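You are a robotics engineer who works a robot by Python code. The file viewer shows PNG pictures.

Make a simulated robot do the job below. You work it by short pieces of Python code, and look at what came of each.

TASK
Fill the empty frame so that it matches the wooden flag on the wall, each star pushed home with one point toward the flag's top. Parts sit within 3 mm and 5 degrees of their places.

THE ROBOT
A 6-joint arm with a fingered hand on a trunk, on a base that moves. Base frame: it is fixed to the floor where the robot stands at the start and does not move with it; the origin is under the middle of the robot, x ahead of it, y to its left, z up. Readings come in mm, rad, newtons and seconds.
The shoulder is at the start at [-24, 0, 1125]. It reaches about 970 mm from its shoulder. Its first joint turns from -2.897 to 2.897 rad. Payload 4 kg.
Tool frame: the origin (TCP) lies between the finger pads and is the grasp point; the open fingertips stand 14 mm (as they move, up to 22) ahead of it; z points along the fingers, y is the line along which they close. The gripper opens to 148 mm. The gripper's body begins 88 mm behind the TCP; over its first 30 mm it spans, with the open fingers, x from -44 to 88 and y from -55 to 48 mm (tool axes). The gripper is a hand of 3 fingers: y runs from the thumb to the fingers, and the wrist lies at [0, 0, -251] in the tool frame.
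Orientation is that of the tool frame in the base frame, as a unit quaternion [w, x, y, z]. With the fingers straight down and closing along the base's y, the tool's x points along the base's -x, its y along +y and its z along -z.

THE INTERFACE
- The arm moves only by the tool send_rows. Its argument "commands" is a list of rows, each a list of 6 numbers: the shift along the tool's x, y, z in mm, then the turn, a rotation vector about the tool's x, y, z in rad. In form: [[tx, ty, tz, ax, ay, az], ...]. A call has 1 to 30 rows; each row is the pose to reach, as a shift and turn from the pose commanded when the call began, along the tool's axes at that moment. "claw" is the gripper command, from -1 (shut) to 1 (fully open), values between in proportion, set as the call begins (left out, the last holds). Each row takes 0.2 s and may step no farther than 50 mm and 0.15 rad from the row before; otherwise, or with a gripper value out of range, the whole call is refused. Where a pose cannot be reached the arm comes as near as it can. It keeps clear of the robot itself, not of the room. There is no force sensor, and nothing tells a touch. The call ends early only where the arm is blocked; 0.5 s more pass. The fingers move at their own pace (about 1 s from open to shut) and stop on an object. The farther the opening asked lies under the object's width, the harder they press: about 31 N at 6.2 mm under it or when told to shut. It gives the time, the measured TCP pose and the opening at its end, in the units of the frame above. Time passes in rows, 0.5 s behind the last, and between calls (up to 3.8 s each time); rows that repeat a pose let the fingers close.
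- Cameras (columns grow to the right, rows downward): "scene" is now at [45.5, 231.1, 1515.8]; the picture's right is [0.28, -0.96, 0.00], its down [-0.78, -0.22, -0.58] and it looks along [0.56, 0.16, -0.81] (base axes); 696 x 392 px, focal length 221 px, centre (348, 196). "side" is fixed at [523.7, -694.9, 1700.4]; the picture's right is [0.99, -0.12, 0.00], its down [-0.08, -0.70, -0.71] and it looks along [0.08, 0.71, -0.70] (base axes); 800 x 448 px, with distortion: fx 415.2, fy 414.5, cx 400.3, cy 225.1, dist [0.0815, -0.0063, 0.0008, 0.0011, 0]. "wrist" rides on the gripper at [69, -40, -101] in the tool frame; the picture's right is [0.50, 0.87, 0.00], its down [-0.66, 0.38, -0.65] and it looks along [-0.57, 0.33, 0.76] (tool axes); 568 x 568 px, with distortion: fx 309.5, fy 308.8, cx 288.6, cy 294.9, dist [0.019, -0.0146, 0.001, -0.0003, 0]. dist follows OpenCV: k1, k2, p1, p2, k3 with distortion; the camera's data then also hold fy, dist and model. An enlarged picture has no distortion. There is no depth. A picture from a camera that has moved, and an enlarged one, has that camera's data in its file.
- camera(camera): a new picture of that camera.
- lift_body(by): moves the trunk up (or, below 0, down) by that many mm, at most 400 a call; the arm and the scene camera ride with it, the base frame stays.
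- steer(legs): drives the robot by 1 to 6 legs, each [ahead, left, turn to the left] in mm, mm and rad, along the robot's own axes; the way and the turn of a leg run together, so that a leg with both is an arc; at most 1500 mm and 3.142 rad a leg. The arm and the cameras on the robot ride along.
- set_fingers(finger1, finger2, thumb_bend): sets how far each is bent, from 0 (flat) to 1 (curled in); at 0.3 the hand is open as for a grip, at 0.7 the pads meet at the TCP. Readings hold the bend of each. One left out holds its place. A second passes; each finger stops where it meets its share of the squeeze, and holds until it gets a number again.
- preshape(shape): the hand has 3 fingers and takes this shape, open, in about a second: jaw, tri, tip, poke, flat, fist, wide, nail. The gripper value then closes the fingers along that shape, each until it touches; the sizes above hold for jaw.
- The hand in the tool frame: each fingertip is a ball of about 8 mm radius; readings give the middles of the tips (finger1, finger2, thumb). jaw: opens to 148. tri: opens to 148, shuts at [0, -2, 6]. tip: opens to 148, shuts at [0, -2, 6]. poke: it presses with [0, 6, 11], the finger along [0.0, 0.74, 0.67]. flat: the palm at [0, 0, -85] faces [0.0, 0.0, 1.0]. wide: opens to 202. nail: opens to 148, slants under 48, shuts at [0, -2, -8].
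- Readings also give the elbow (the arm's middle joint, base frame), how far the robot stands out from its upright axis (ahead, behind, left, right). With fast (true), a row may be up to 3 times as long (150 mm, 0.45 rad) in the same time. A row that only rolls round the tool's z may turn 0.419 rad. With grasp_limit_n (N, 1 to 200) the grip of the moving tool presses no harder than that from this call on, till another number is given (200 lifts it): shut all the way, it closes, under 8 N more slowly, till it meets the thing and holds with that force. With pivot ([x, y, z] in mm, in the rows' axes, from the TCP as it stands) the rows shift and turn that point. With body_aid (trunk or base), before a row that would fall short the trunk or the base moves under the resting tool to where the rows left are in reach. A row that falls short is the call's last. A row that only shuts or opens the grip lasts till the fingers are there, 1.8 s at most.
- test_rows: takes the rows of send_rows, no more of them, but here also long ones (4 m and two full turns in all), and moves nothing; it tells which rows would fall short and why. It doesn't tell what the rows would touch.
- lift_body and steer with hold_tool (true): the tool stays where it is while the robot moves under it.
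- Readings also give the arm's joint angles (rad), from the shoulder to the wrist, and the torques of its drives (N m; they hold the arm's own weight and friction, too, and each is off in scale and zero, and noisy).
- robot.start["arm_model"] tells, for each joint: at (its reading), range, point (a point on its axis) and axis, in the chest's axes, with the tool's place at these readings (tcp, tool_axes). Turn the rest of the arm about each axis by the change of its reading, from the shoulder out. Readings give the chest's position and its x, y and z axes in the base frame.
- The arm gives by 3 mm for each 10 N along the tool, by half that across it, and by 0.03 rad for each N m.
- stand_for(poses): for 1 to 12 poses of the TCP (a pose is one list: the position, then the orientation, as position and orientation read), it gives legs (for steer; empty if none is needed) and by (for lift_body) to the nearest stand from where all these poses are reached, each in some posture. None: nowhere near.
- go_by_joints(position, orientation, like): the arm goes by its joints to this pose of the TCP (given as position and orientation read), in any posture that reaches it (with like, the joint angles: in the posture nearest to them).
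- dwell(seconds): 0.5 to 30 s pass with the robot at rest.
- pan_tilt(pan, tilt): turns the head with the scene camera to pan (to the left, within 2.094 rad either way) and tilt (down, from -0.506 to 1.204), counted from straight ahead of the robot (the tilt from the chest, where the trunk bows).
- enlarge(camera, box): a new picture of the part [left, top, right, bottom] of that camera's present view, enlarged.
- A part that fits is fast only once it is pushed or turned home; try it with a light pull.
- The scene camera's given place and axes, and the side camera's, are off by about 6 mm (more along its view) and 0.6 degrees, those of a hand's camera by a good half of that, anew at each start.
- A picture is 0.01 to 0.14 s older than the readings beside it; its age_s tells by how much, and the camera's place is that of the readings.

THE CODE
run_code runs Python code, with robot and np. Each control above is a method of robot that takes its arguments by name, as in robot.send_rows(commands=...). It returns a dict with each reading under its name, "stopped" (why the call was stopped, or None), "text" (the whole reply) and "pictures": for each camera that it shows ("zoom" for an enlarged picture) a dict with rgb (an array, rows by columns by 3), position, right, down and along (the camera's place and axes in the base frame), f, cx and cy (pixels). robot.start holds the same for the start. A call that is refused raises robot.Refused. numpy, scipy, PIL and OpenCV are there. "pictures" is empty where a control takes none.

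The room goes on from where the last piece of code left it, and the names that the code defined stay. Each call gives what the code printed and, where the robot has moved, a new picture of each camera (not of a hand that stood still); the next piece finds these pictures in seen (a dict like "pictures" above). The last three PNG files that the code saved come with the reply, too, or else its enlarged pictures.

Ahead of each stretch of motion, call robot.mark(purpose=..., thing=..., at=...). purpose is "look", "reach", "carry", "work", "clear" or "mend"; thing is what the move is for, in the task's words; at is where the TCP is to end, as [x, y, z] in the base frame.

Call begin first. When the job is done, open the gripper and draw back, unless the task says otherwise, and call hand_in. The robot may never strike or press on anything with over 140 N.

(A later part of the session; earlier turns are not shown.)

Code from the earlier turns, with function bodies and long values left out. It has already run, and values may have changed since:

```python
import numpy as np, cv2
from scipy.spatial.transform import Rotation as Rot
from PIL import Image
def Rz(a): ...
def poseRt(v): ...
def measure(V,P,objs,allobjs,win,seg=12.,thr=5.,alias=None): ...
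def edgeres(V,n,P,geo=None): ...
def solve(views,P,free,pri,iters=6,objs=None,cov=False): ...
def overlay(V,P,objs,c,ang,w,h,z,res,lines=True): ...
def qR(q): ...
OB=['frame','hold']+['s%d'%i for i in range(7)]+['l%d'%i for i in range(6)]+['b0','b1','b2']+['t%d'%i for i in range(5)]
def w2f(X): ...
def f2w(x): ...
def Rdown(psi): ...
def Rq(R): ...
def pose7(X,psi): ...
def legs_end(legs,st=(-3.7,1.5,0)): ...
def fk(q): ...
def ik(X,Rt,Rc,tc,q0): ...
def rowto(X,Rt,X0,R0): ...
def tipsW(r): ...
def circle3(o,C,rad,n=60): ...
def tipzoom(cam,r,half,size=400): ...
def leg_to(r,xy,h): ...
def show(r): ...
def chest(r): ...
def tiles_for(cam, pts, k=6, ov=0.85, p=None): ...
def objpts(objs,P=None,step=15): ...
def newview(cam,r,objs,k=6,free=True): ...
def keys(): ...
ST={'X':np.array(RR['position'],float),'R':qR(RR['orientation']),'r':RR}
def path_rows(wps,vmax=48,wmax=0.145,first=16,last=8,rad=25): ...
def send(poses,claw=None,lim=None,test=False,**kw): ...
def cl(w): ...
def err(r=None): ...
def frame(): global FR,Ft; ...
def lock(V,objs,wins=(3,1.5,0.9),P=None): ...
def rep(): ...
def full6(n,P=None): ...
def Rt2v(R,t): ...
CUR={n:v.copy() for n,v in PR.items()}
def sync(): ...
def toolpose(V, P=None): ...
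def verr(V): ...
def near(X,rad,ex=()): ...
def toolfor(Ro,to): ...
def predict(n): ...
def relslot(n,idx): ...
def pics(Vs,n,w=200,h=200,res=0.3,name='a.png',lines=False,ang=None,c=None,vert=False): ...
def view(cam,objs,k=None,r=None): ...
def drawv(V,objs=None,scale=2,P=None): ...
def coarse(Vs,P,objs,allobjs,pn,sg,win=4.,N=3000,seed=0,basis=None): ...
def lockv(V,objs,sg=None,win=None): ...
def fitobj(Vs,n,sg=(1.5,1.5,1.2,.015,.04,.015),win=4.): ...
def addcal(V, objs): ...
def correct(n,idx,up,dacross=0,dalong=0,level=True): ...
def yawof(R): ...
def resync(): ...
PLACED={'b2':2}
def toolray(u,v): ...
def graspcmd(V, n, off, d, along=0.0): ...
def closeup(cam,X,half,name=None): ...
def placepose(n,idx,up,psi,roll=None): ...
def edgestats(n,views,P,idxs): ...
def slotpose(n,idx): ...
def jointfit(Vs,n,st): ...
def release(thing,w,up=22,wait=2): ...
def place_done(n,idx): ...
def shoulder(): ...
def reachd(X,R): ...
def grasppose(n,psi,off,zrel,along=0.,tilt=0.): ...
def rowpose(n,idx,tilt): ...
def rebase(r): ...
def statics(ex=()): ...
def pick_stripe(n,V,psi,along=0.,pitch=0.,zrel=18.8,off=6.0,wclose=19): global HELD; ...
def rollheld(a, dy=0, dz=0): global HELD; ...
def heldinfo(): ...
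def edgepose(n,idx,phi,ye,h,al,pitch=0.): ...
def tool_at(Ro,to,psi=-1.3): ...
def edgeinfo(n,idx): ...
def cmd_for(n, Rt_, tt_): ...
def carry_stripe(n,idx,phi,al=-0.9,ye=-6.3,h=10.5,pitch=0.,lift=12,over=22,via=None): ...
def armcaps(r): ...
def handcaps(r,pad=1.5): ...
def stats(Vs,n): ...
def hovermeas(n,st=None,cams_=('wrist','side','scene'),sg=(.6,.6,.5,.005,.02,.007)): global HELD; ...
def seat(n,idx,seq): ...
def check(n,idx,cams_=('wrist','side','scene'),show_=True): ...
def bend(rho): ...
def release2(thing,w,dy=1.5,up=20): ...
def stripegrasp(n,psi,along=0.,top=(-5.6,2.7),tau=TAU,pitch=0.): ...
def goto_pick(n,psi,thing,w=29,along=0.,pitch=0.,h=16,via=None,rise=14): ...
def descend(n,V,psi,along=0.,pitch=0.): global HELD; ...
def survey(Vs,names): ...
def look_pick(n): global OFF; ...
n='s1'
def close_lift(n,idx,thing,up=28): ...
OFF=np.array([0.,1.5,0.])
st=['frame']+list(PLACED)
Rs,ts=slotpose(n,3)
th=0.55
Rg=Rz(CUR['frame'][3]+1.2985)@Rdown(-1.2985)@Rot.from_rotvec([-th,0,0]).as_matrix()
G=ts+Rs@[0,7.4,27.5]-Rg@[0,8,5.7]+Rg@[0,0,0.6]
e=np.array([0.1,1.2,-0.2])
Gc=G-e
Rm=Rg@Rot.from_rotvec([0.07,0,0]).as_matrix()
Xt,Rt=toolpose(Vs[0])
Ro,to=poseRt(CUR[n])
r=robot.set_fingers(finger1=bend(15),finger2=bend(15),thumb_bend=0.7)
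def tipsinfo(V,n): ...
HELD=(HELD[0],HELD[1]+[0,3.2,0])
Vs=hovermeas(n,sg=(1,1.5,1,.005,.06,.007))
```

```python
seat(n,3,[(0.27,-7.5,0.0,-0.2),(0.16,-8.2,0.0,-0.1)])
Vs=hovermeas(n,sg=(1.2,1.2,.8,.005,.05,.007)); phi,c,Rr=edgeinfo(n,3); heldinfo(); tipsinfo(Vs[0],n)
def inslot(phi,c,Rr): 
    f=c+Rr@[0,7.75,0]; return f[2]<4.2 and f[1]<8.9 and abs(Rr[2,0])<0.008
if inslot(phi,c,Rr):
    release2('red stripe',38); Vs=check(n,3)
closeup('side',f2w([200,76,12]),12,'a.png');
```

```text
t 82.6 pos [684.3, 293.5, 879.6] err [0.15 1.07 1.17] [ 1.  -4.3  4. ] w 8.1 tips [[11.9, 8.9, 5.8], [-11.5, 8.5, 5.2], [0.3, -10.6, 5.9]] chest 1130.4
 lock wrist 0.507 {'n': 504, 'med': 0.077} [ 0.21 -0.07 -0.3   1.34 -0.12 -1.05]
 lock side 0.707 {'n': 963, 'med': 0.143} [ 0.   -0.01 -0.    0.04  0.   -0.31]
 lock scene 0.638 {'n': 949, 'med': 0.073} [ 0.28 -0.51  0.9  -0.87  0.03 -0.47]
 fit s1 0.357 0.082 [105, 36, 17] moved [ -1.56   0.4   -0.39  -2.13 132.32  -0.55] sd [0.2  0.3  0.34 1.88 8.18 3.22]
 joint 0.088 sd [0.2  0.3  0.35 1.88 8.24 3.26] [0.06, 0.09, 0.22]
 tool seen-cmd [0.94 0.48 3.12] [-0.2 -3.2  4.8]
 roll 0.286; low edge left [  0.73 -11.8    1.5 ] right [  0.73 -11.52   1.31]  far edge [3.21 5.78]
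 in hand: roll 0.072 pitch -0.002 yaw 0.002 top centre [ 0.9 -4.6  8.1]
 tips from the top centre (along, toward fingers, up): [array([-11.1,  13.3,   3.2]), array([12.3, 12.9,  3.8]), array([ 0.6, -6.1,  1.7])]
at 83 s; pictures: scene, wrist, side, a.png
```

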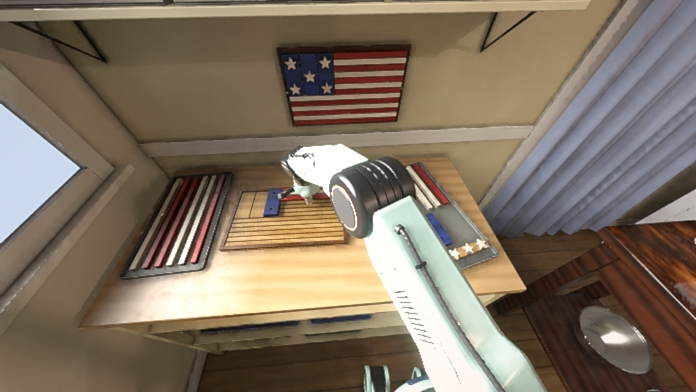

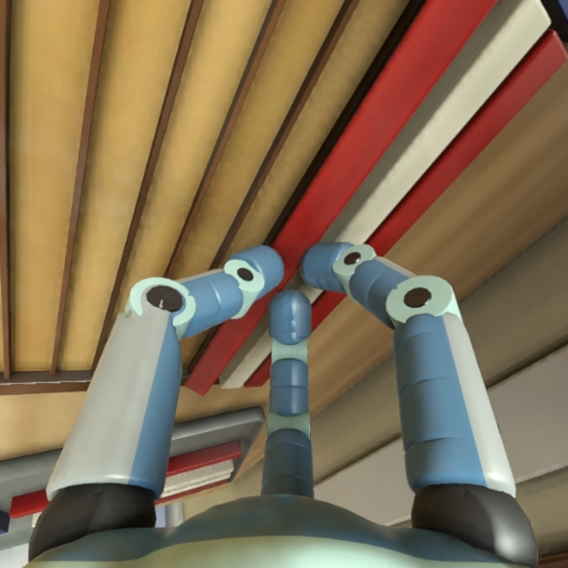

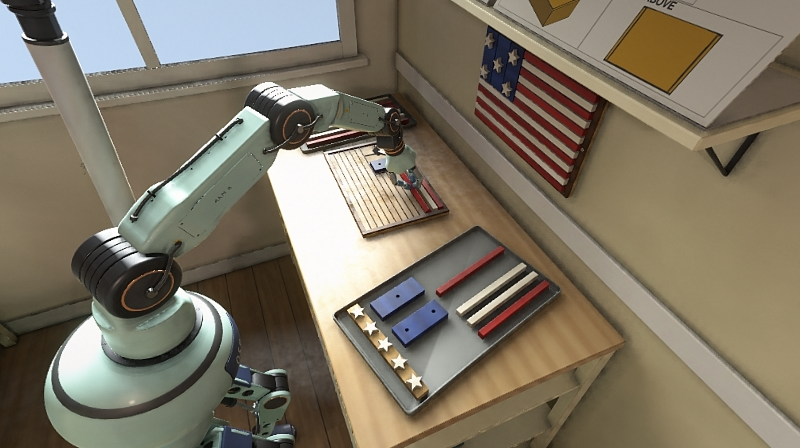

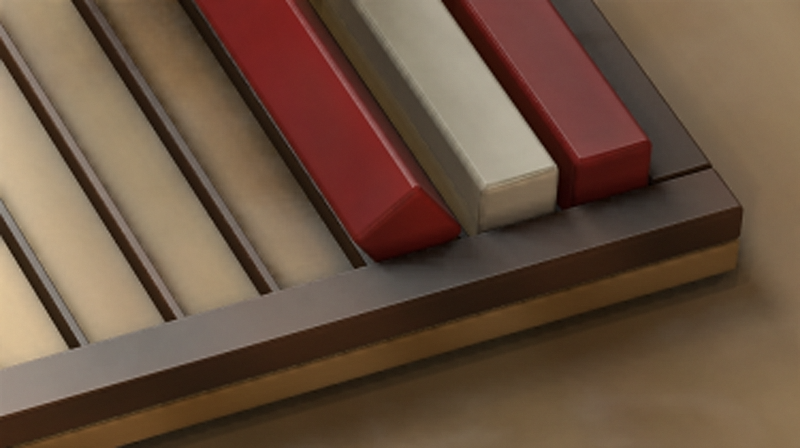

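```python
Xt,Rt=toolpose(Vs[0]); print(Rs.T@(Xt-ts))
th=0.585; Rg=Rz(CUR['frame'][3]+1.2985)@Rdown(-1.2985)@Rot.from_rotvec([-th,0,0]).as_matrix()
G=ts+Rs@[0,10.3,28.0]-Rg@[0,11,5.9]; e=np.array([0.,1.4,0.]); Gc=G-e
print('thumb',Rs.T@(G+Rg@[0,-22,5.6]-ts))
Rm=Rg@Rot.from_rotvec([0.1,0,0]).as_matrix(); X0=ST['X'].copy(); R0_=ST['R'].copy()
robot.mark(purpose='mend',thing='red stripe',at=Gc.tolist())
r=send([(X0+[0,0,3],R0_),(X0+[0,0,5],R0_),(Gc+Rs@[0,-5.5,2.0],Rm),(Gc+Rs@[0,-5.5,0.6],Rg@Rot.from_rotvec([0.03,0,0]).as_matrix()),(Gc+Rs@[0,-2.5,0],Rg),(Gc,Rg)],claw=cl(28)); err()
Vs=[view(c,st+[n]) for c in ('wrist','side','scene')]
Ro,to=edgepose(n,3,0.45,-3.5,0,0); CUR[n]=Rt2v(Ro,to)
for V in Vs: lockv(V,st)
fitobj(Vs,n,sg=(1.5,1.5,1,.005,.1,.004),win=5); edgeinfo(n,3); verr(Vs[0])
Xt,Rt=toolpose(Vs[0]); print([(Rs.T@(Xt+Rt@np.array(t)-ts)).round(1) for t in ST['r']['fingertips']]); tipsinfo(Vs[0],n)
closeup('side',f2w([200,76,12]),12,'a.png');
```

```text
[ 1.596 -7.822 30.04 ]
thumb [ -0.    -17.378  10.028]
t 84.1 pos [690.1, 294.0, 877.2] err [-0.05 -0.58 -1.16] [ 0.4 -0.2  1.8] w 28.7 tips [[19.0, 12.3, 6.2], [-19.5, 12.2, 6.3], [0.1, -22.4, 5.5]] chest 1130.4
 lock wrist 0.506 {'n': 510, 'med': 0.075} [-0.06 -1.4  -1.31 -3.59  1.98  0.63]
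 lock side 0.68 {'n': 934, 'med': 0.13} [-0.02  0.01 -0.05 -0.01  0.07 -0.27]
 lock scene 0.645 {'n': 888, 'med': 0.074} [ 0.13 -0.33  0.91 -0.67  0.22 -0.51]
 fit s1 0.526 0.155 [99, 33, 14] moved [ 0.01  0.27 -0.46  2.12 22.98  2.7 ] sd [ 0.25  0.2   0.18  1.54 14.38  1.81]
 roll 0.473; low edge left [-0.24 -3.67 -0.32] right [-0.25 -3.02 -0.93]  far edge [10.46  6.44]
 tool seen-cmd [-0.02  1.58  0.15] [-2.1 -3.8  0.2]
[array([-19.2,  11.6,  28.6]), array([19.3, 11.6, 28.6]), array([ -0.2, -17.7,  10. ])]
 tips from the top centre (along, toward fingers, up): [array([-19. ,  18.9,   1.2]), array([19.5, 18.8,  1.3]), array([ -0. , -15.7,  -2. ])]
at 84 s; pictures: scene, wrist, side, a.png
```

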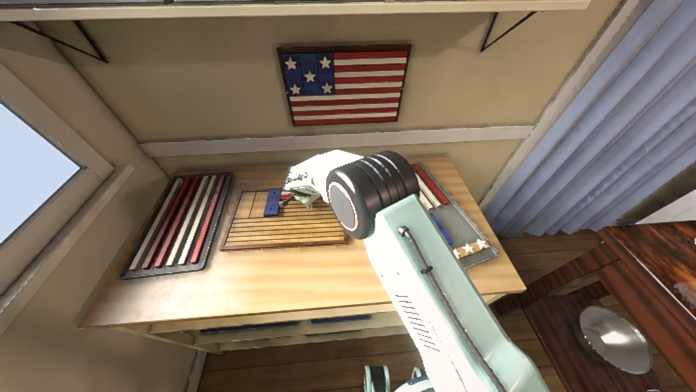

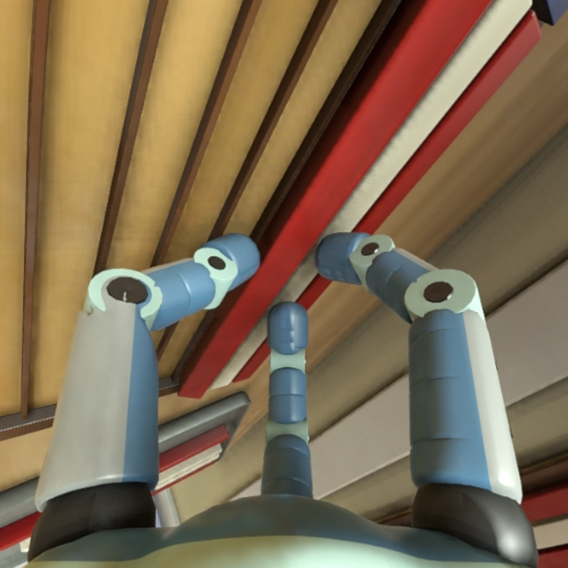

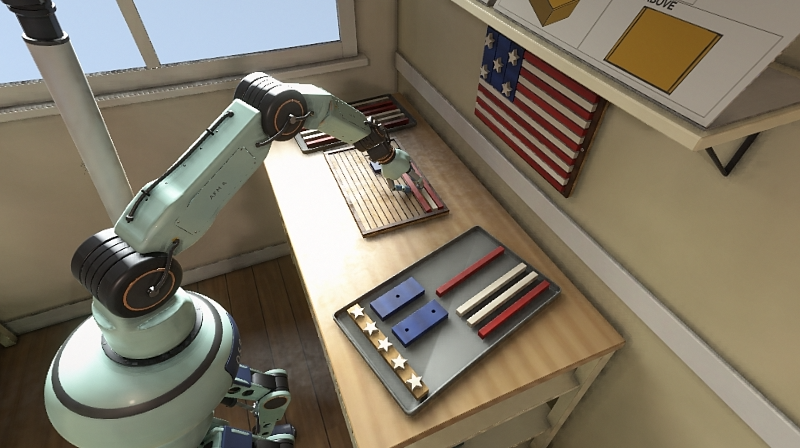

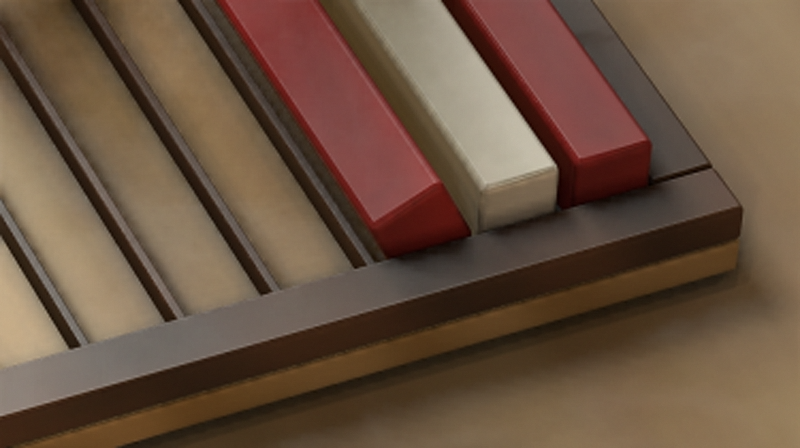

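```python
Ro,to=poseRt(CUR[n]); HELD=(Rt.T@Ro,Rt.T@(to-Xt))
r=robot.set_fingers(finger1=bend(17),finger2=bend(17),thumb_bend=0.7); ST['r']=r; err(); print(r['bend'])
rollheld(0.12,2.5,1)
Vs=hovermeas(n,sg=(1,1.5,1,.005,.08,.007)); edgeinfo(n,3); heldinfo(); tipsinfo(Vs[0],n); closeup('side',tipsW(ST['r']).mean(0),12,'b.png');
```

```text
t 85.4 pos [687.2, 294.1, 878.6] err [-2.95 -0.48  0.24] [-1.6  1.3  2.6] w 14.7 tips [[13.4, 9.2, 6.3], [-14.0, 9.2, 6.2], [0.6, -17.8, 9.4]] chest 1129.2
[0.65, 0.65, 0.68]
 lock wrist 0.45 {'n': 412, 'med': 0.077} [ 0.4  -2.19  0.61 -4.15  1.08 -1.24]
 lock side 0.663 {'n': 938, 'med': 0.135} [-0.03  0.   -0.04 -0.03  0.07 -0.26]
 lock scene 0.638 {'n': 884, 'med': 0.073} [-0.1  -0.34  0.83 -0.75  0.41 -0.51]
 fit s1 0.542 0.166 [124, 34, 13] moved [  1.99   0.61  -0.78   0.03 -27.3   -1.62] sd [ 0.16  0.17  0.17  1.61 10.78  1.68]
 joint 0.09 sd [ 0.17  0.18  0.19  1.68 10.55  1.8 ] [0.09, 0.44, 0.09]
 tool seen-cmd [-1.83  1.07  1.66] [-3.3 -2.9  0.3]
 roll 0.333; low edge left [-0.14 -3.87  1.17] right [-0.15 -2.86  0.7 ]  far edge [11.28  6.  ]
 in hand: roll 0.254 pitch -0.007 yaw -0.000 top centre [-0.  -2.7  7.8]
 tips from the top centre (along, toward fingers, up): [array([-13.4,  11.2,   4.4]), array([14. , 11.1,  4.7]), array([ -0.6, -14.2,  -5.3])]
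at 85 s; pictures: scene, wrist, side, b.png
```

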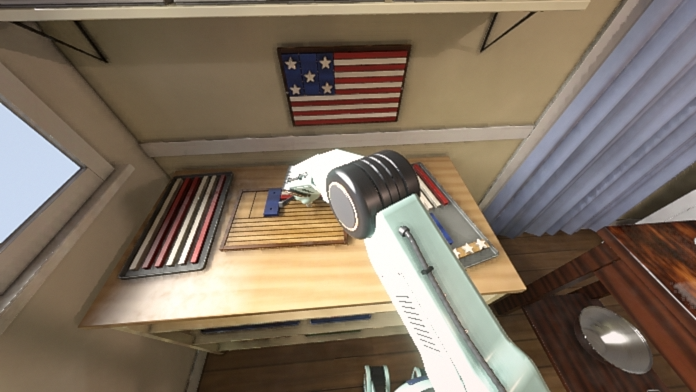

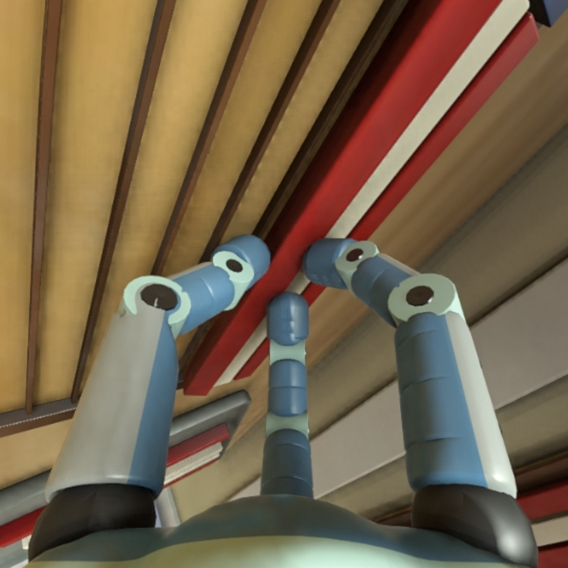

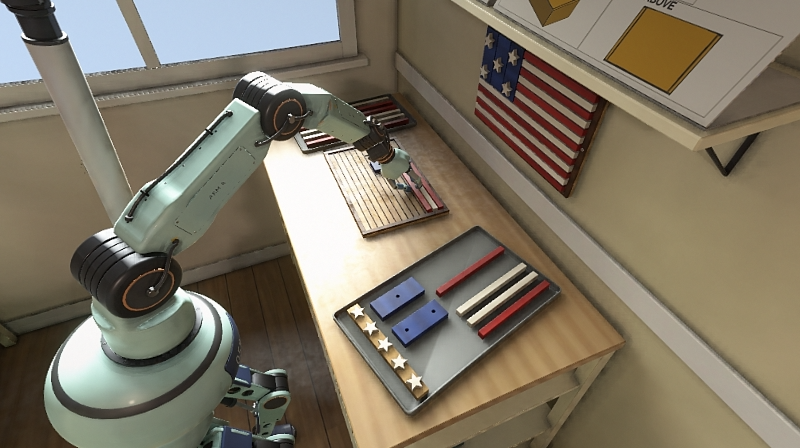

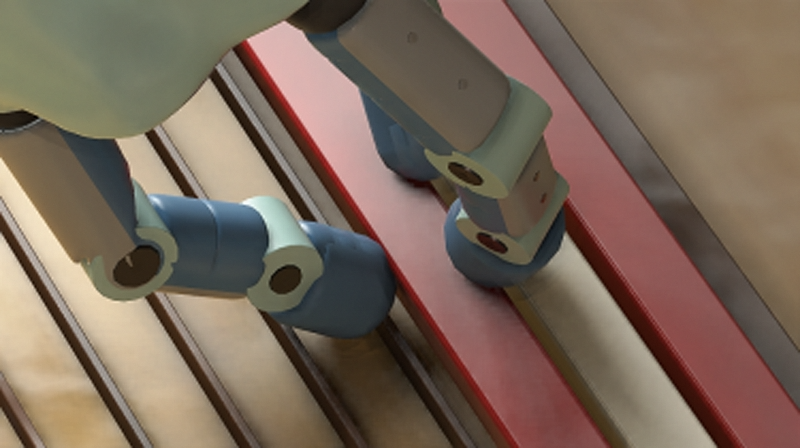

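```python
seat(n,3,[(0.335,-6.5,0.6,-0.1),(0.345,-9.3,0.4,-0.1),(0.34,-11.6,0.0,-0.1)])
HELD=(HELD[0],HELD[1]+[0,2.8,0])
Vs=hovermeas(n,sg=(1,1.5,1,.005,.06,.007)); edgeinfo(n,3); heldinfo(); tipsinfo(Vs[0],n)
closeup('side',f2w([200,76,12]),12,'a.png');
```

```text
t 86.3 pos [683.0, 292.4, 877.3] err [ 0.96  0.08 -0.13] [ 1.2 -1.4  7.3] w 13.8 tips [[15.0, 12.7, 6.2], [-16.4, 12.3, 5.8], [0.3, -11.9, 7.1]] chest 1129.0
 lock wrist 0.434 {'n': 427, 'med': 0.087} [-2.12 -0.11  0.58  4.94  1.96  2.84]
 lock side 0.673 {'n': 929, 'med': 0.134} [-0.05  0.02 -0.06 -0.    0.08 -0.25]
 lock scene 0.638 {'n': 873, 'med': 0.072} [ 0.31 -0.39  0.87 -0.76  0.04 -0.54]
 fit s1 0.398 0.123 [84, 16, 10] moved [  -2.      1.49    0.27   -1.61 -141.29  -14.8 ] sd [ 0.35  0.24  0.19  2.48 16.56  2.08]
 joint 0.091 sd [ 0.35  0.25  0.2   2.49 16.62  2.15] [0.1, 0.19, 0.16]
 tool seen-cmd [ 2.37 -2.17  0.35] [ 5.2 -1.3  7.9]
 roll 0.200; low edge left [ 1.89 -8.21  0.8 ] right [ 1.88 -7.51  2.35]  far edge [7.33 4.65]
 in hand: roll 0.395 pitch 0.008 yaw -0.005 top centre [2.3 1.4 7.6]
 tips from the top centre (along, toward fingers, up): [array([-12.6,   9.9,   5.8]), array([18.8,  9.4,  5.7]), array([  1.9, -12.5,  -4.7])]
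at 86 s; pictures: scene, wrist, side, a.png
```

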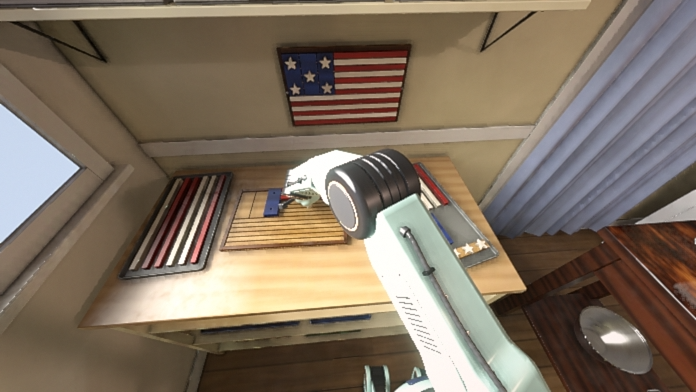

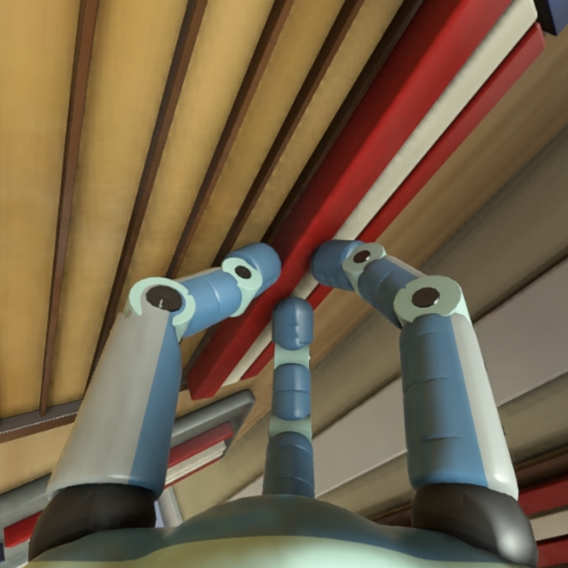

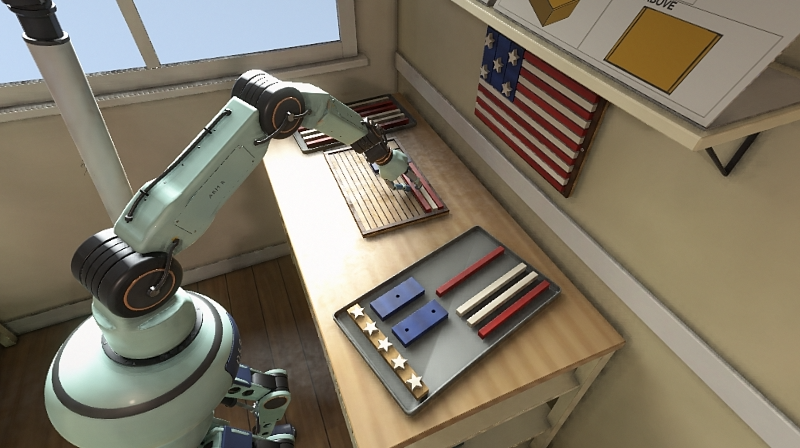

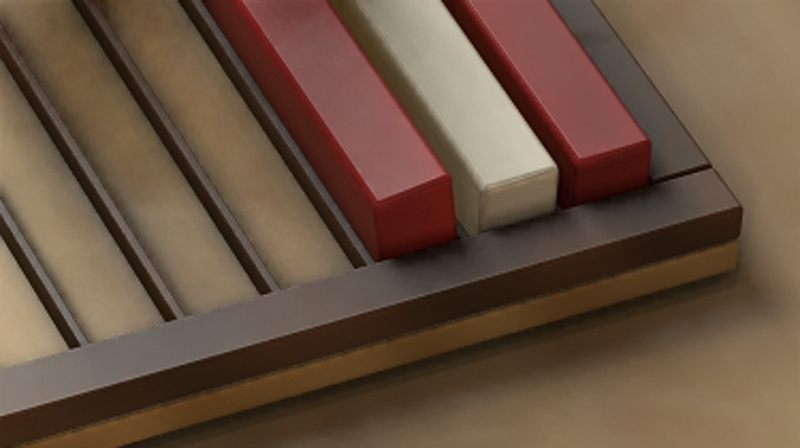

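```python
def multifit(Vs,n,idx,starts,sg=(.9,.9,1,.005,.05,.008)):
    out=[]
    for s in starts:
        CUR[n]=Rt2v(*edgepose(n,idx,*s)); sc=coarse(Vs,CUR,[n],OB,n,sg,4.); sc=coarse(Vs,CUR,[n],OB,n,np.array(sg)*0.5,3.); out.append((sc,CUR[n].copy()))
    print([o[0] for o in out]); CUR[n]=max(out,key=lambda o:o[0])[1]; fitobj(Vs,n,sg=np.array(sg)*0.5,win=2.5)
st=['frame']+list(PLACED)
for V in Vs: CUR[V['key']]=np.zeros(6); lockv(V,st)
verr(Vs[0])
multifit(Vs,n,3,[(0.13,-8,4,0),(0.2,-7.5,2,0),(0.13,-7,3,0,-0.008),(0.1,-7.5,4.5,0,0.005)]); edgeinfo(n,3); tipsinfo(Vs[0],n); stats(Vs,n)
pics(Vs,n,280,70,0.2,'b.png',vert=True)
```

```text
lock wrist 0.435 {'n': 431, 'med': 0.086} [-2.13 -0.12  0.57  4.87  2.04  2.85]
 lock side 0.673 {'n': 926, 'med': 0.134} [-0.04  0.02 -0.06 -0.    0.08 -0.25]
 lock scene 0.64 {'n': 871, 'med': 0.072} [ 0.32 -0.38  0.88 -0.75  0.02 -0.54]
 tool seen-cmd [ 2.34 -2.16  0.37] [ 4.6 -0.6  7. ]
[0.55, 0.558, 0.554, 0.549]
 fit s1 0.558 0.076 [89, 19, 11] moved [-0.36 -0.04  0.15  0.31 -3.3   1.46] sd [ 0.22  0.17  0.14  1.7  12.45  1.43]
 roll 0.139; low edge left [ 0.17 -8.29  0.66] right [ 0.15 -9.22  3.51]  far edge [6.59 4.23]
 tips from the top centre (along, toward fingers, up): [array([-10.9,   9.2,   6.2]), array([20.5,  8.8,  5.9]), array([  3.7, -12.5,  -5.6])]
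  wrist {'0c': (45, -0.04), '1s': (4, 0.04), '2s': (36, -0.07), '9s': (4, 0.07)}
  side {'0c': (4, -0.06), '1c': (4, -0.07), '2s': (7, 0.22), '9c': (3, -0.46), '10s': (1, 0.83)}
  scene {'0c': (3, 0.2), '2s': (1, -0.19), '3s': (4, 0.04), '8s': (3, 0.28)}
at 86 s; pictures: b.png
```

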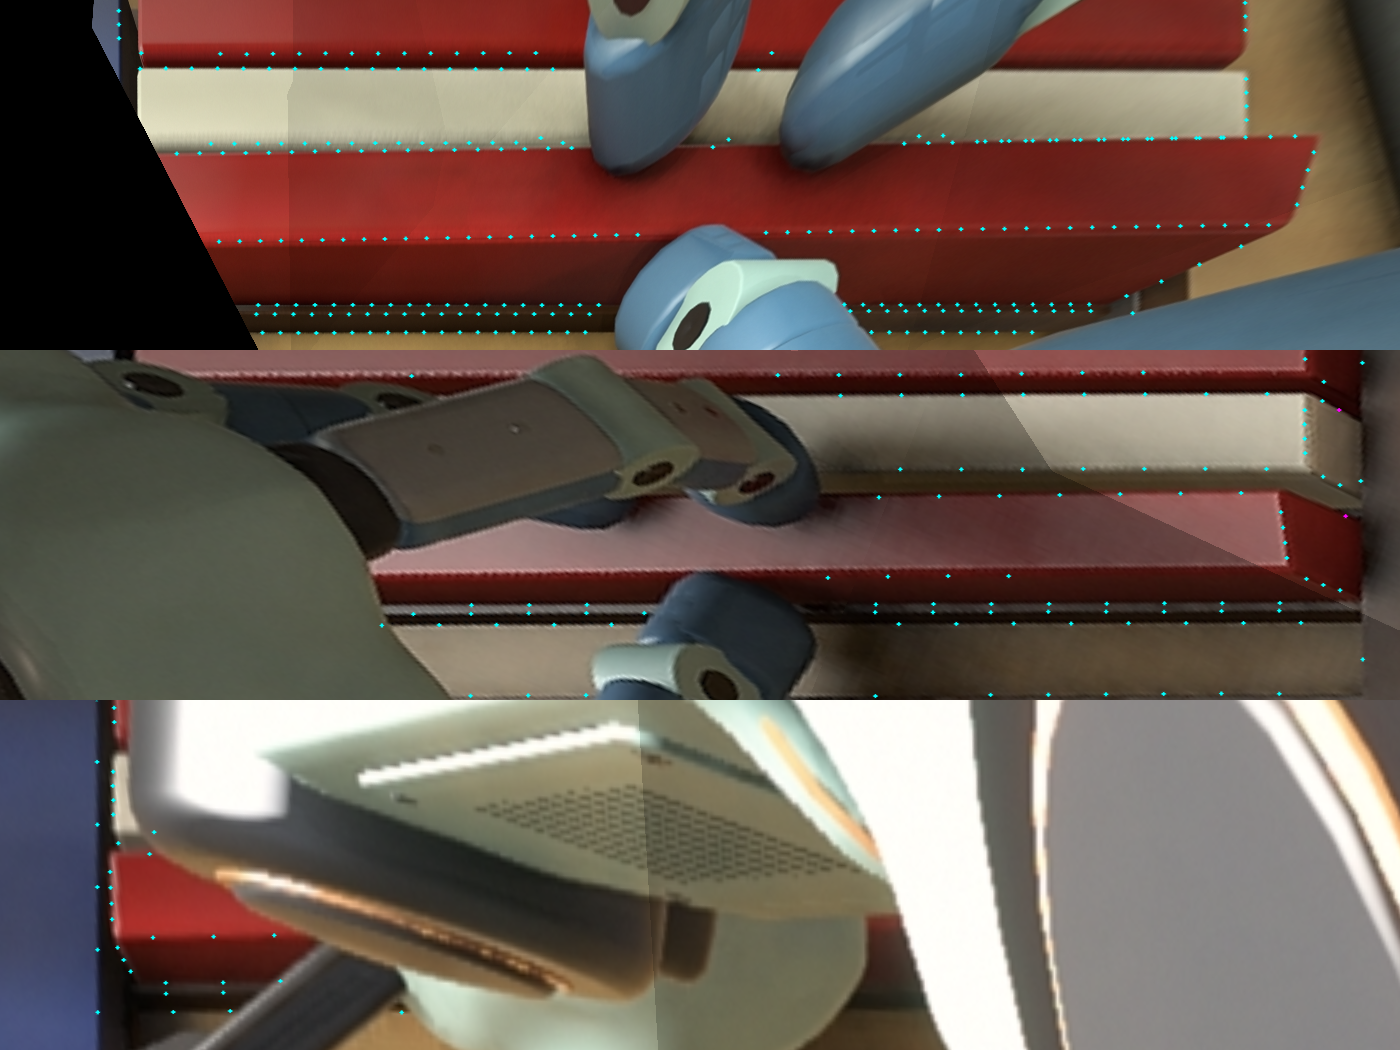

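```python
V=Vs[0]; res_=[]
for dx in (-1.5,0,1.5):
    CUR[V['key']]=np.r_[V['R']@(Rs@[dx,0,0]),0,0,0]+[0.2,-0.7,-0.5,-0.001,0.001,0]
    sc=coarse([V],CUR,st,OB,V['key'],[.6,.6,.6,.002,.002,.002],3.); res_.append((sc,CUR[V['key']].copy())); print(sc,CUR[V['key']]*[1,1,1,1e3,1e3,1e3])
CUR[V['key']]=max(res_,key=lambda o:o[0])[1]; measure(V,CUR,st,OB,.45); print(solve([V],CUR,[V['key']],{V['key']:(np.zeros(6),[1,1,1,.003,.003,.003])},4,objs=st)); verr(V)
multifit(Vs,n,3,[(0.13,-8,4,0),(0.2,-7.5,2,0),(0.13,-7,3,0,-0.008),(0.1,-7.5,4.5,0,0.005)]); edgeinfo(n,3); tipsinfo(Vs[0],n); stats(Vs,n)
Image.fromarray(drawv(V)).save('a.png'); closeup('wrist',f2w([200,76,12]),48,'b.png'); closeup('scene',f2w([-37,76,12]),11,'c.png');
```

```text
0.464 [ 0.206 -2.846 -2.081  0.705  0.412 -0.807]
0.418 [ 0.098 -2.725 -2.044  1.389  1.013 -0.545]
0.43 [-1.731 -0.538  0.324  3.49   0.823  1.109]
{'n': 434, 'med': 0.083}
 tool seen-cmd [1.1  1.64 0.78] [-0.8 -3.5  4.9]
[0.615, 0.617, 0.616, 0.611]
 fit s1 0.619 0.074 [88, 28, 11] moved [-0.06 -0.07  0.05  0.42 -0.84  0.94] sd [ 0.21  0.16  0.13  1.58 12.16  1.37]
 roll 0.141; low edge left [-0.   -7.88  0.27] right [-0.02 -7.85  3.33]  far edge [7.48 3.98]
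 tips from the top centre (along, toward fingers, up): [array([-14.6,   8.3,   7. ]), array([16.8,  7.8,  6.9]), array([ -0. , -13.4,  -4.7])]
  wrist {'0c': (46, -0.01), '1s': (4, -0.0), '2s': (34, -0.0), '9s': (4, 0.04)}
  side {'0c': (13, -0.57), '1c': (4, -0.15), '2s': (4, -0.66), '9c': (3, 0.71), '10s': (4, 0.25)}
  scene {'0c': (3, 0.3), '2s': (1, -0.23), '3s': (4, -0.02), '8s': (3, 0.27)}
at 86 s; pictures: a.png, b.png, c.png
```

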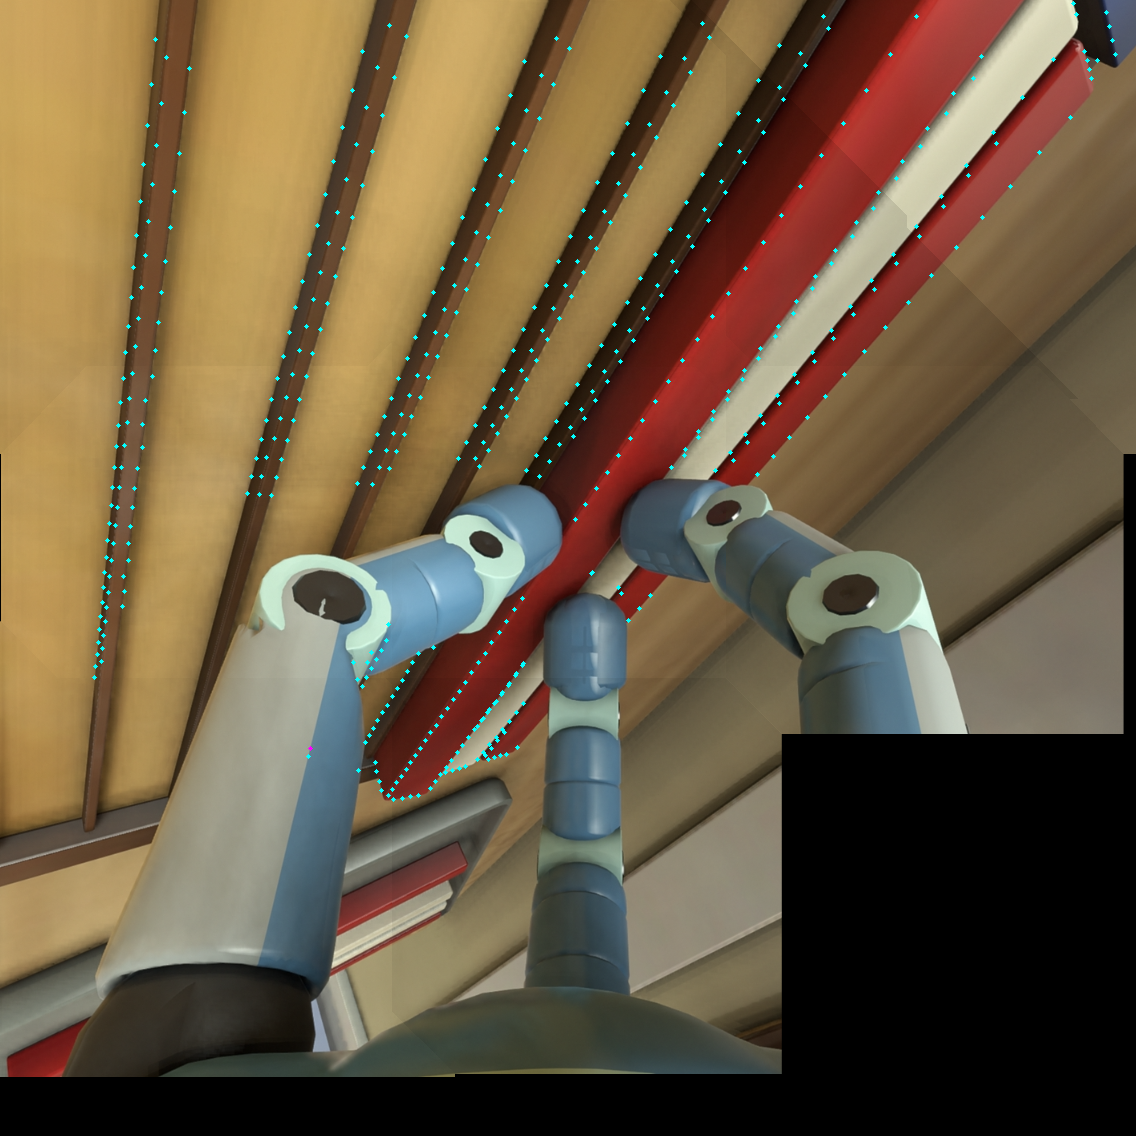

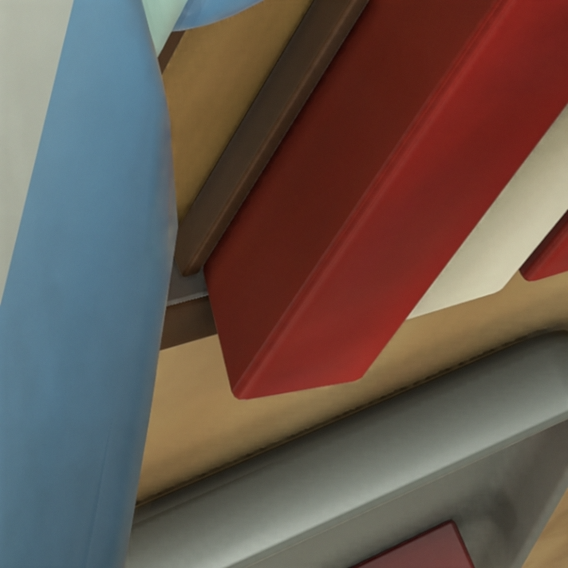

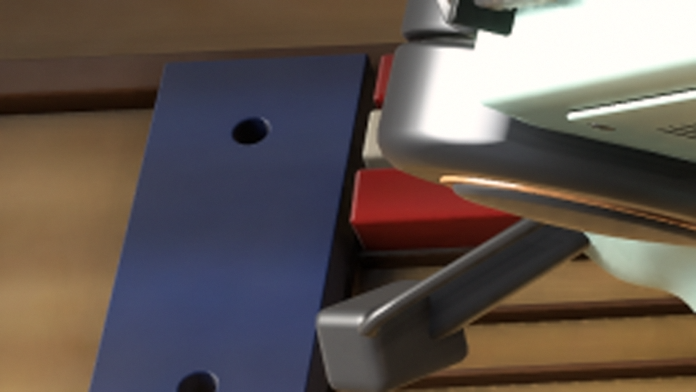

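```python
import inspect
edgeinfo('s1',3)
closeup('side',f2w([200,76,12]),25,'a.png')
```

```text
 roll 0.141; low edge left [-0.   -7.88  0.27] right [-0.02 -7.85  3.33]  far edge [7.48 3.98]
at 86 s; pictures: a.png
```

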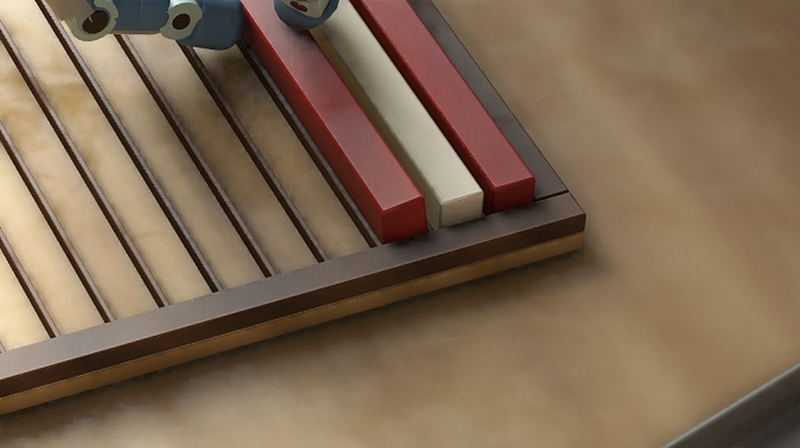

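```python
Rs=poseRt(CUR['frame'])[0]
X0=ST['X'].copy();R0=ST['R'].copy()
robot.mark(purpose='work',thing='red stripe',at=(X0+[0,0,-2.2]).tolist())
r=send([(X0+Rs@[0,0.5,-2.2],R0)]); err()
release2('red stripe',38,up=24)
Vs=check('s1',3)
closeup('side',f2w([200,76,12]),16,'a.png')
```

```text
t 86.9 pos [682.6, 293.2, 875.0] err [ 0.08  0.75 -0.23] [ 0.5 -3.3  5.7] w 13.1 tips [[14.3, 13.0, 6.3], [-16.0, 13.3, 7.0], [0.5, -11.3, 5.9]] chest 1128.9
t 89.0 pos [679.0, 291.8, 898.0] err [-0.63  0.16 -1.23] [1.1 1.8 5.9] w 40.0 tips [[23.8, 13.3, 6.4], [-23.4, 14.3, 6.0], [0.1, -31.8, 6.0]] chest 1128.9
 lock wrist 0.566 {'n': 487, 'med': 0.065} [ 0.7   0.21 -1.26 -3.82  3.02 -1.16]
 lock side 0.662 {'n': 989, 'med': 0.137} [ 0.39 -0.17 -0.03  0.06  0.4  -1.28]
 lock scene 0.629 {'n': 912, 'med': 0.072} [ 0.54 -1.28  1.06 -0.78 -0.31 -1.79]
 fit s1 0.494 0.063 [91, 37, 11] moved [-0.37  0.19 -0.3   1.25  1.67  0.41] sd [ 0.26  0.18  0.19  2.02 14.28  1.98]
 in slot axes: along,across,up [-0.28 -0.31 -0.3 ] roll,pitch,yaw mrad [1.7 0.4 1.2]
at 89 s; pictures: scene, wrist, side, b.png, a.png
```

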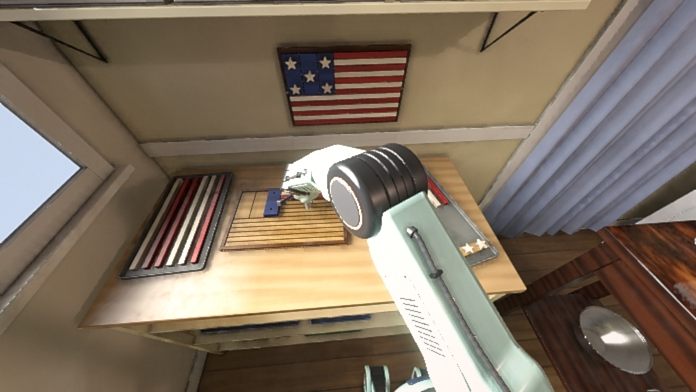

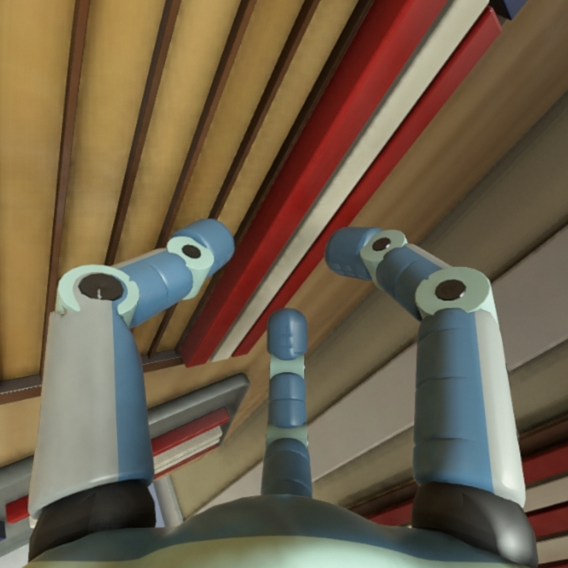

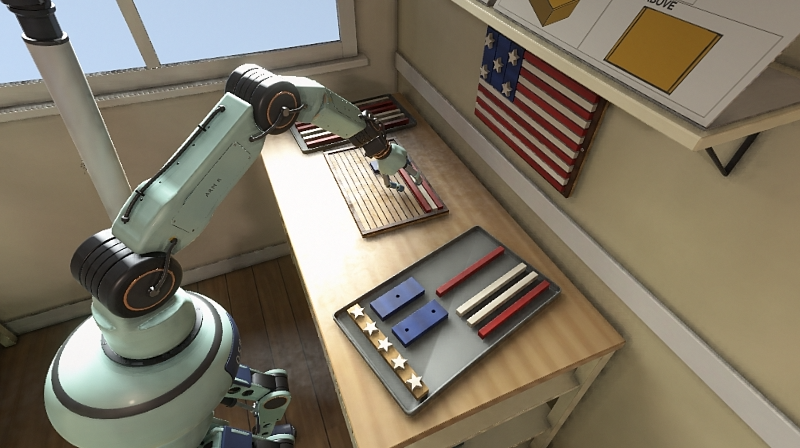

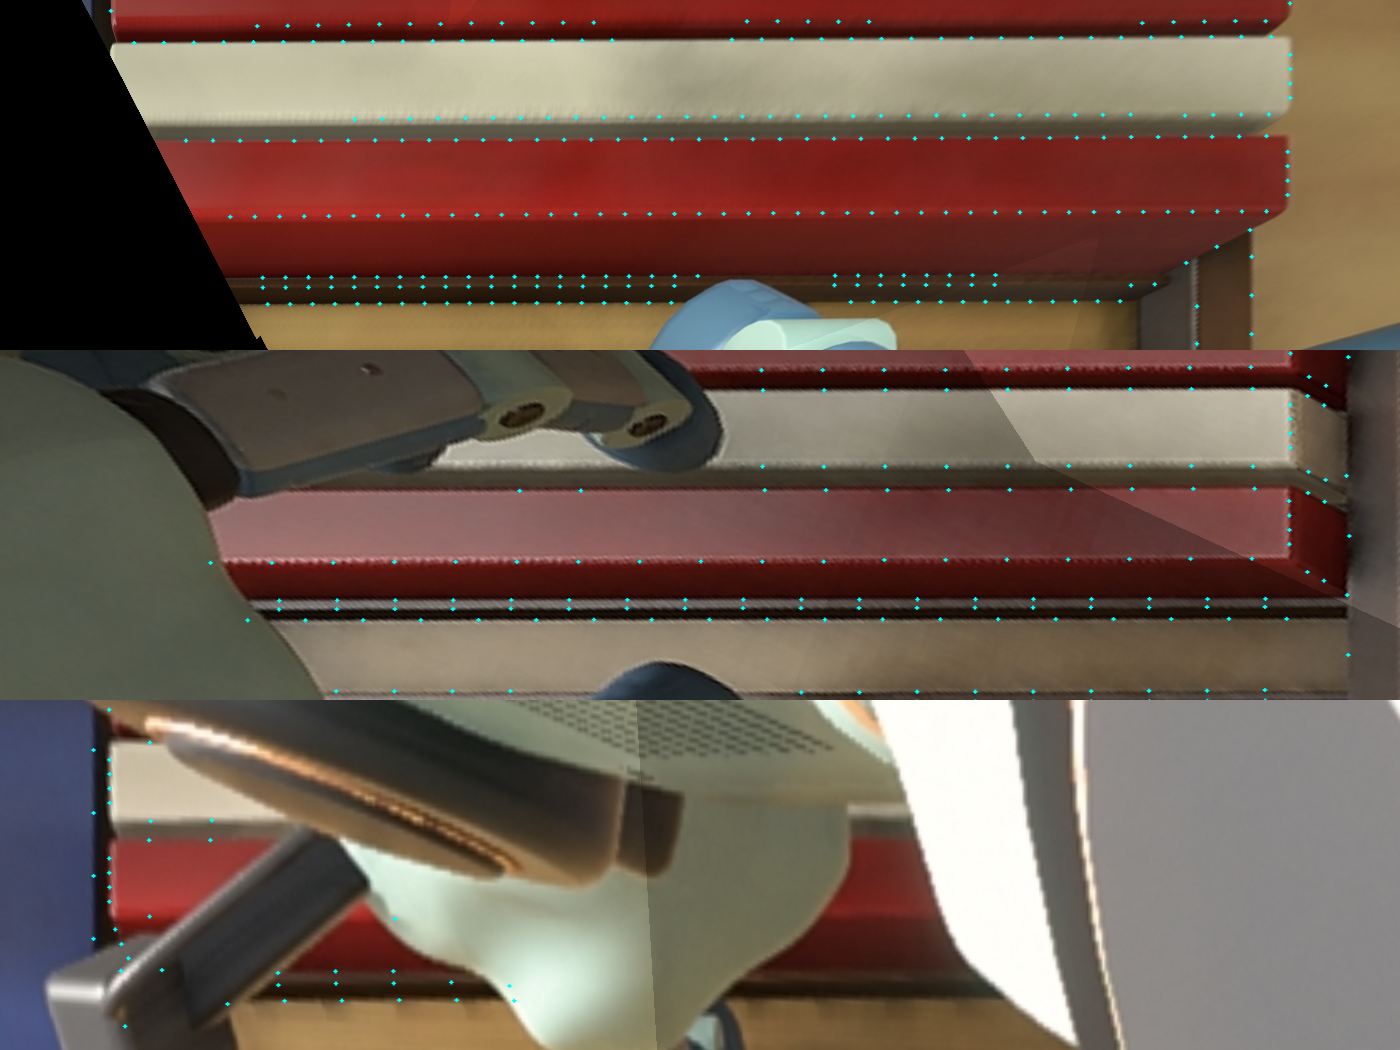

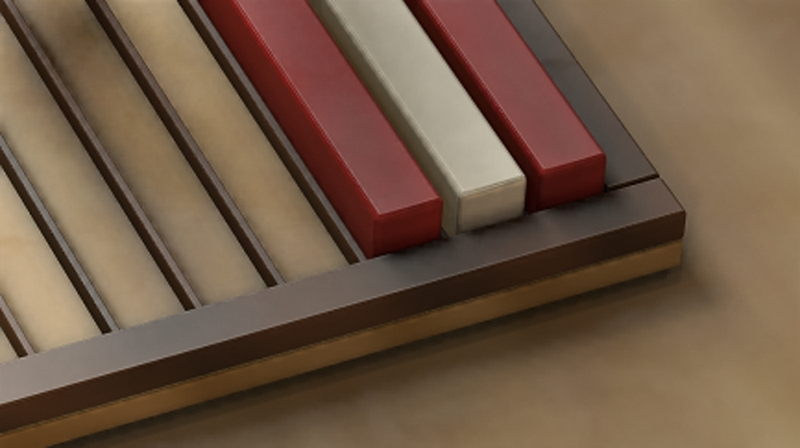

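```python
place_done('s1',3)
print(CUR['sd'],CUR['fd'],CUR['fr'],OFF)
for n in ['s4','s3','s5','s6']:
    print(n,CUR[n],[round(reachd(*grasppose(n,-2.59,5.7,20.3,al))) for al in (0,-15,-25)])
Rs=poseRt(CUR['frame'])[0]
for idx in (4,5,6,7):
    out=[]
    for tilt in (0.18,0.04,-0.04):
        R=Rs@Rot.from_rotvec([0,0.1,0]).as_matrix()@Rot.from_rotvec([tilt,0,0]).as_matrix()@Rs.T@Rdown(-1.2985)
        X=slotpose('s4',idx)[1]+Rs@[15,5,30]; out.append(round(reachd(X,R)))
    print(idx,out)
closeup('side',np.r_[CUR['s4'][:2],855],55,'a.png')
```

```text
[ 15.491  18.    236.664 400.115] [212.83  135.304 201.686 122.689   7.436  14.251   4.472   1.948  19.017] [-146.141  -91.854  -37.97 ] [0.  1.5 0. ]
s4 [ 834.582 -104.521    0.546] [713, 699, 690]
s3 [796.745 -42.398   0.561] [685, 671, 662]
s5 [ 853.431 -135.231    0.547] [729, 716, 707]
s6 [ 872.398 -165.811    0.547] [746, 734, 725]
4 [672, 704, 723]
5 [655, 687, 705]
6 [638, 670, 688]
7 [621, 652, 670]
at 89 s; pictures: a.png
```

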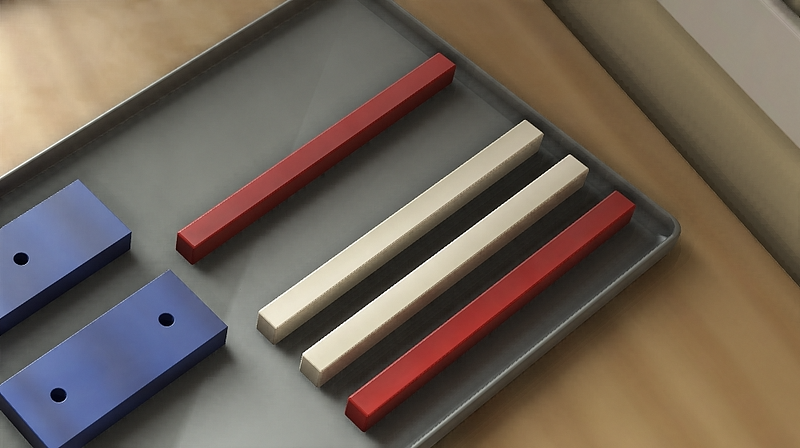

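```python
def gp(n,psi,along=0.,zrel=20.3,off=5.7,tilt=0.,pitch=0.):
    G,Rg=grasppose(n,psi,off,zrel,along)
    if tilt or pitch:
        Q=Rot.from_rotvec([0,pitch,0]).as_matrix()@Rot.from_rotvec([-tilt,0,0]).as_matrix(); c=np.array([0,-off,6.]); G=G+Rg@c-Rg@Q@c; Rg=Rg@Q
    return G,Rg
def hover_pick(n,G,Rg,thing,w=29,h=22,rise=20,via=None,off=None):
    off=np.array([-1,1.5,0]) if off is None else off
    H=G-off+[0,0,h]; X0=ST['X'].copy(); d=(H-X0)*[1,1,0]; d/=np.linalg.norm(d)
    robot.mark(purpose='reach',thing=thing,at=(G-off).tolist())
    ps_=path_rows([(X0+d*25+[0,0,rise],None)]+(via or [])+[(H-d*14+[0,0,24],Rg),(H,None)],first=24,last=7,rad=20)
    t=send(ps_,test=True).split('\n')[0]; print(len(ps_),t,round(reachd(H,Rg)),'lowest',[round(min(X[2]+(R@np.array(tp))[2] for tp in ([0,-24,6],[21,12,6],[-21,12,6]))-8) for X,R in ps_])
    if t.startswith('every'): send(ps_,claw=cl(w)); err(); return True
n='s4'; GA=dict(psi=-2.59,along=-10.)
if hover_pick(n,*gp(n,**GA),'white stripe'):
    V=look_pick(n); pics([V],n,280,110,0.25,'b.png',ang=0.547)
```

```text
14 every row is in reach 705 lowest [886, 893, 893, 894, 894, 894, 895, 896, 896, 897, 897, 888, 879, 873]
t 92.2 pos [830.5, -116.0, 887.4] err [ 0.5   0.09 -0.01] [3.3 3.  2.3] w 29.4 tips [[18.6, 11.0, 5.7], [-18.8, 11.0, 5.8], [-0.1, -21.6, 6.1]] chest 1128.9
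 lock wrist 0.527 {'n': 277, 'med': 0.112} [-1.49  0.06 -1.43 -0.23  0.28  1.25]
 part score 0.714 moved [-0.18  0.42  3.4 ]
 tool seen-cmd [-0.36  0.83  0.61] [2.1 1.7 2.5]
at 92 s; pictures: scene, wrist, side, b.png
```

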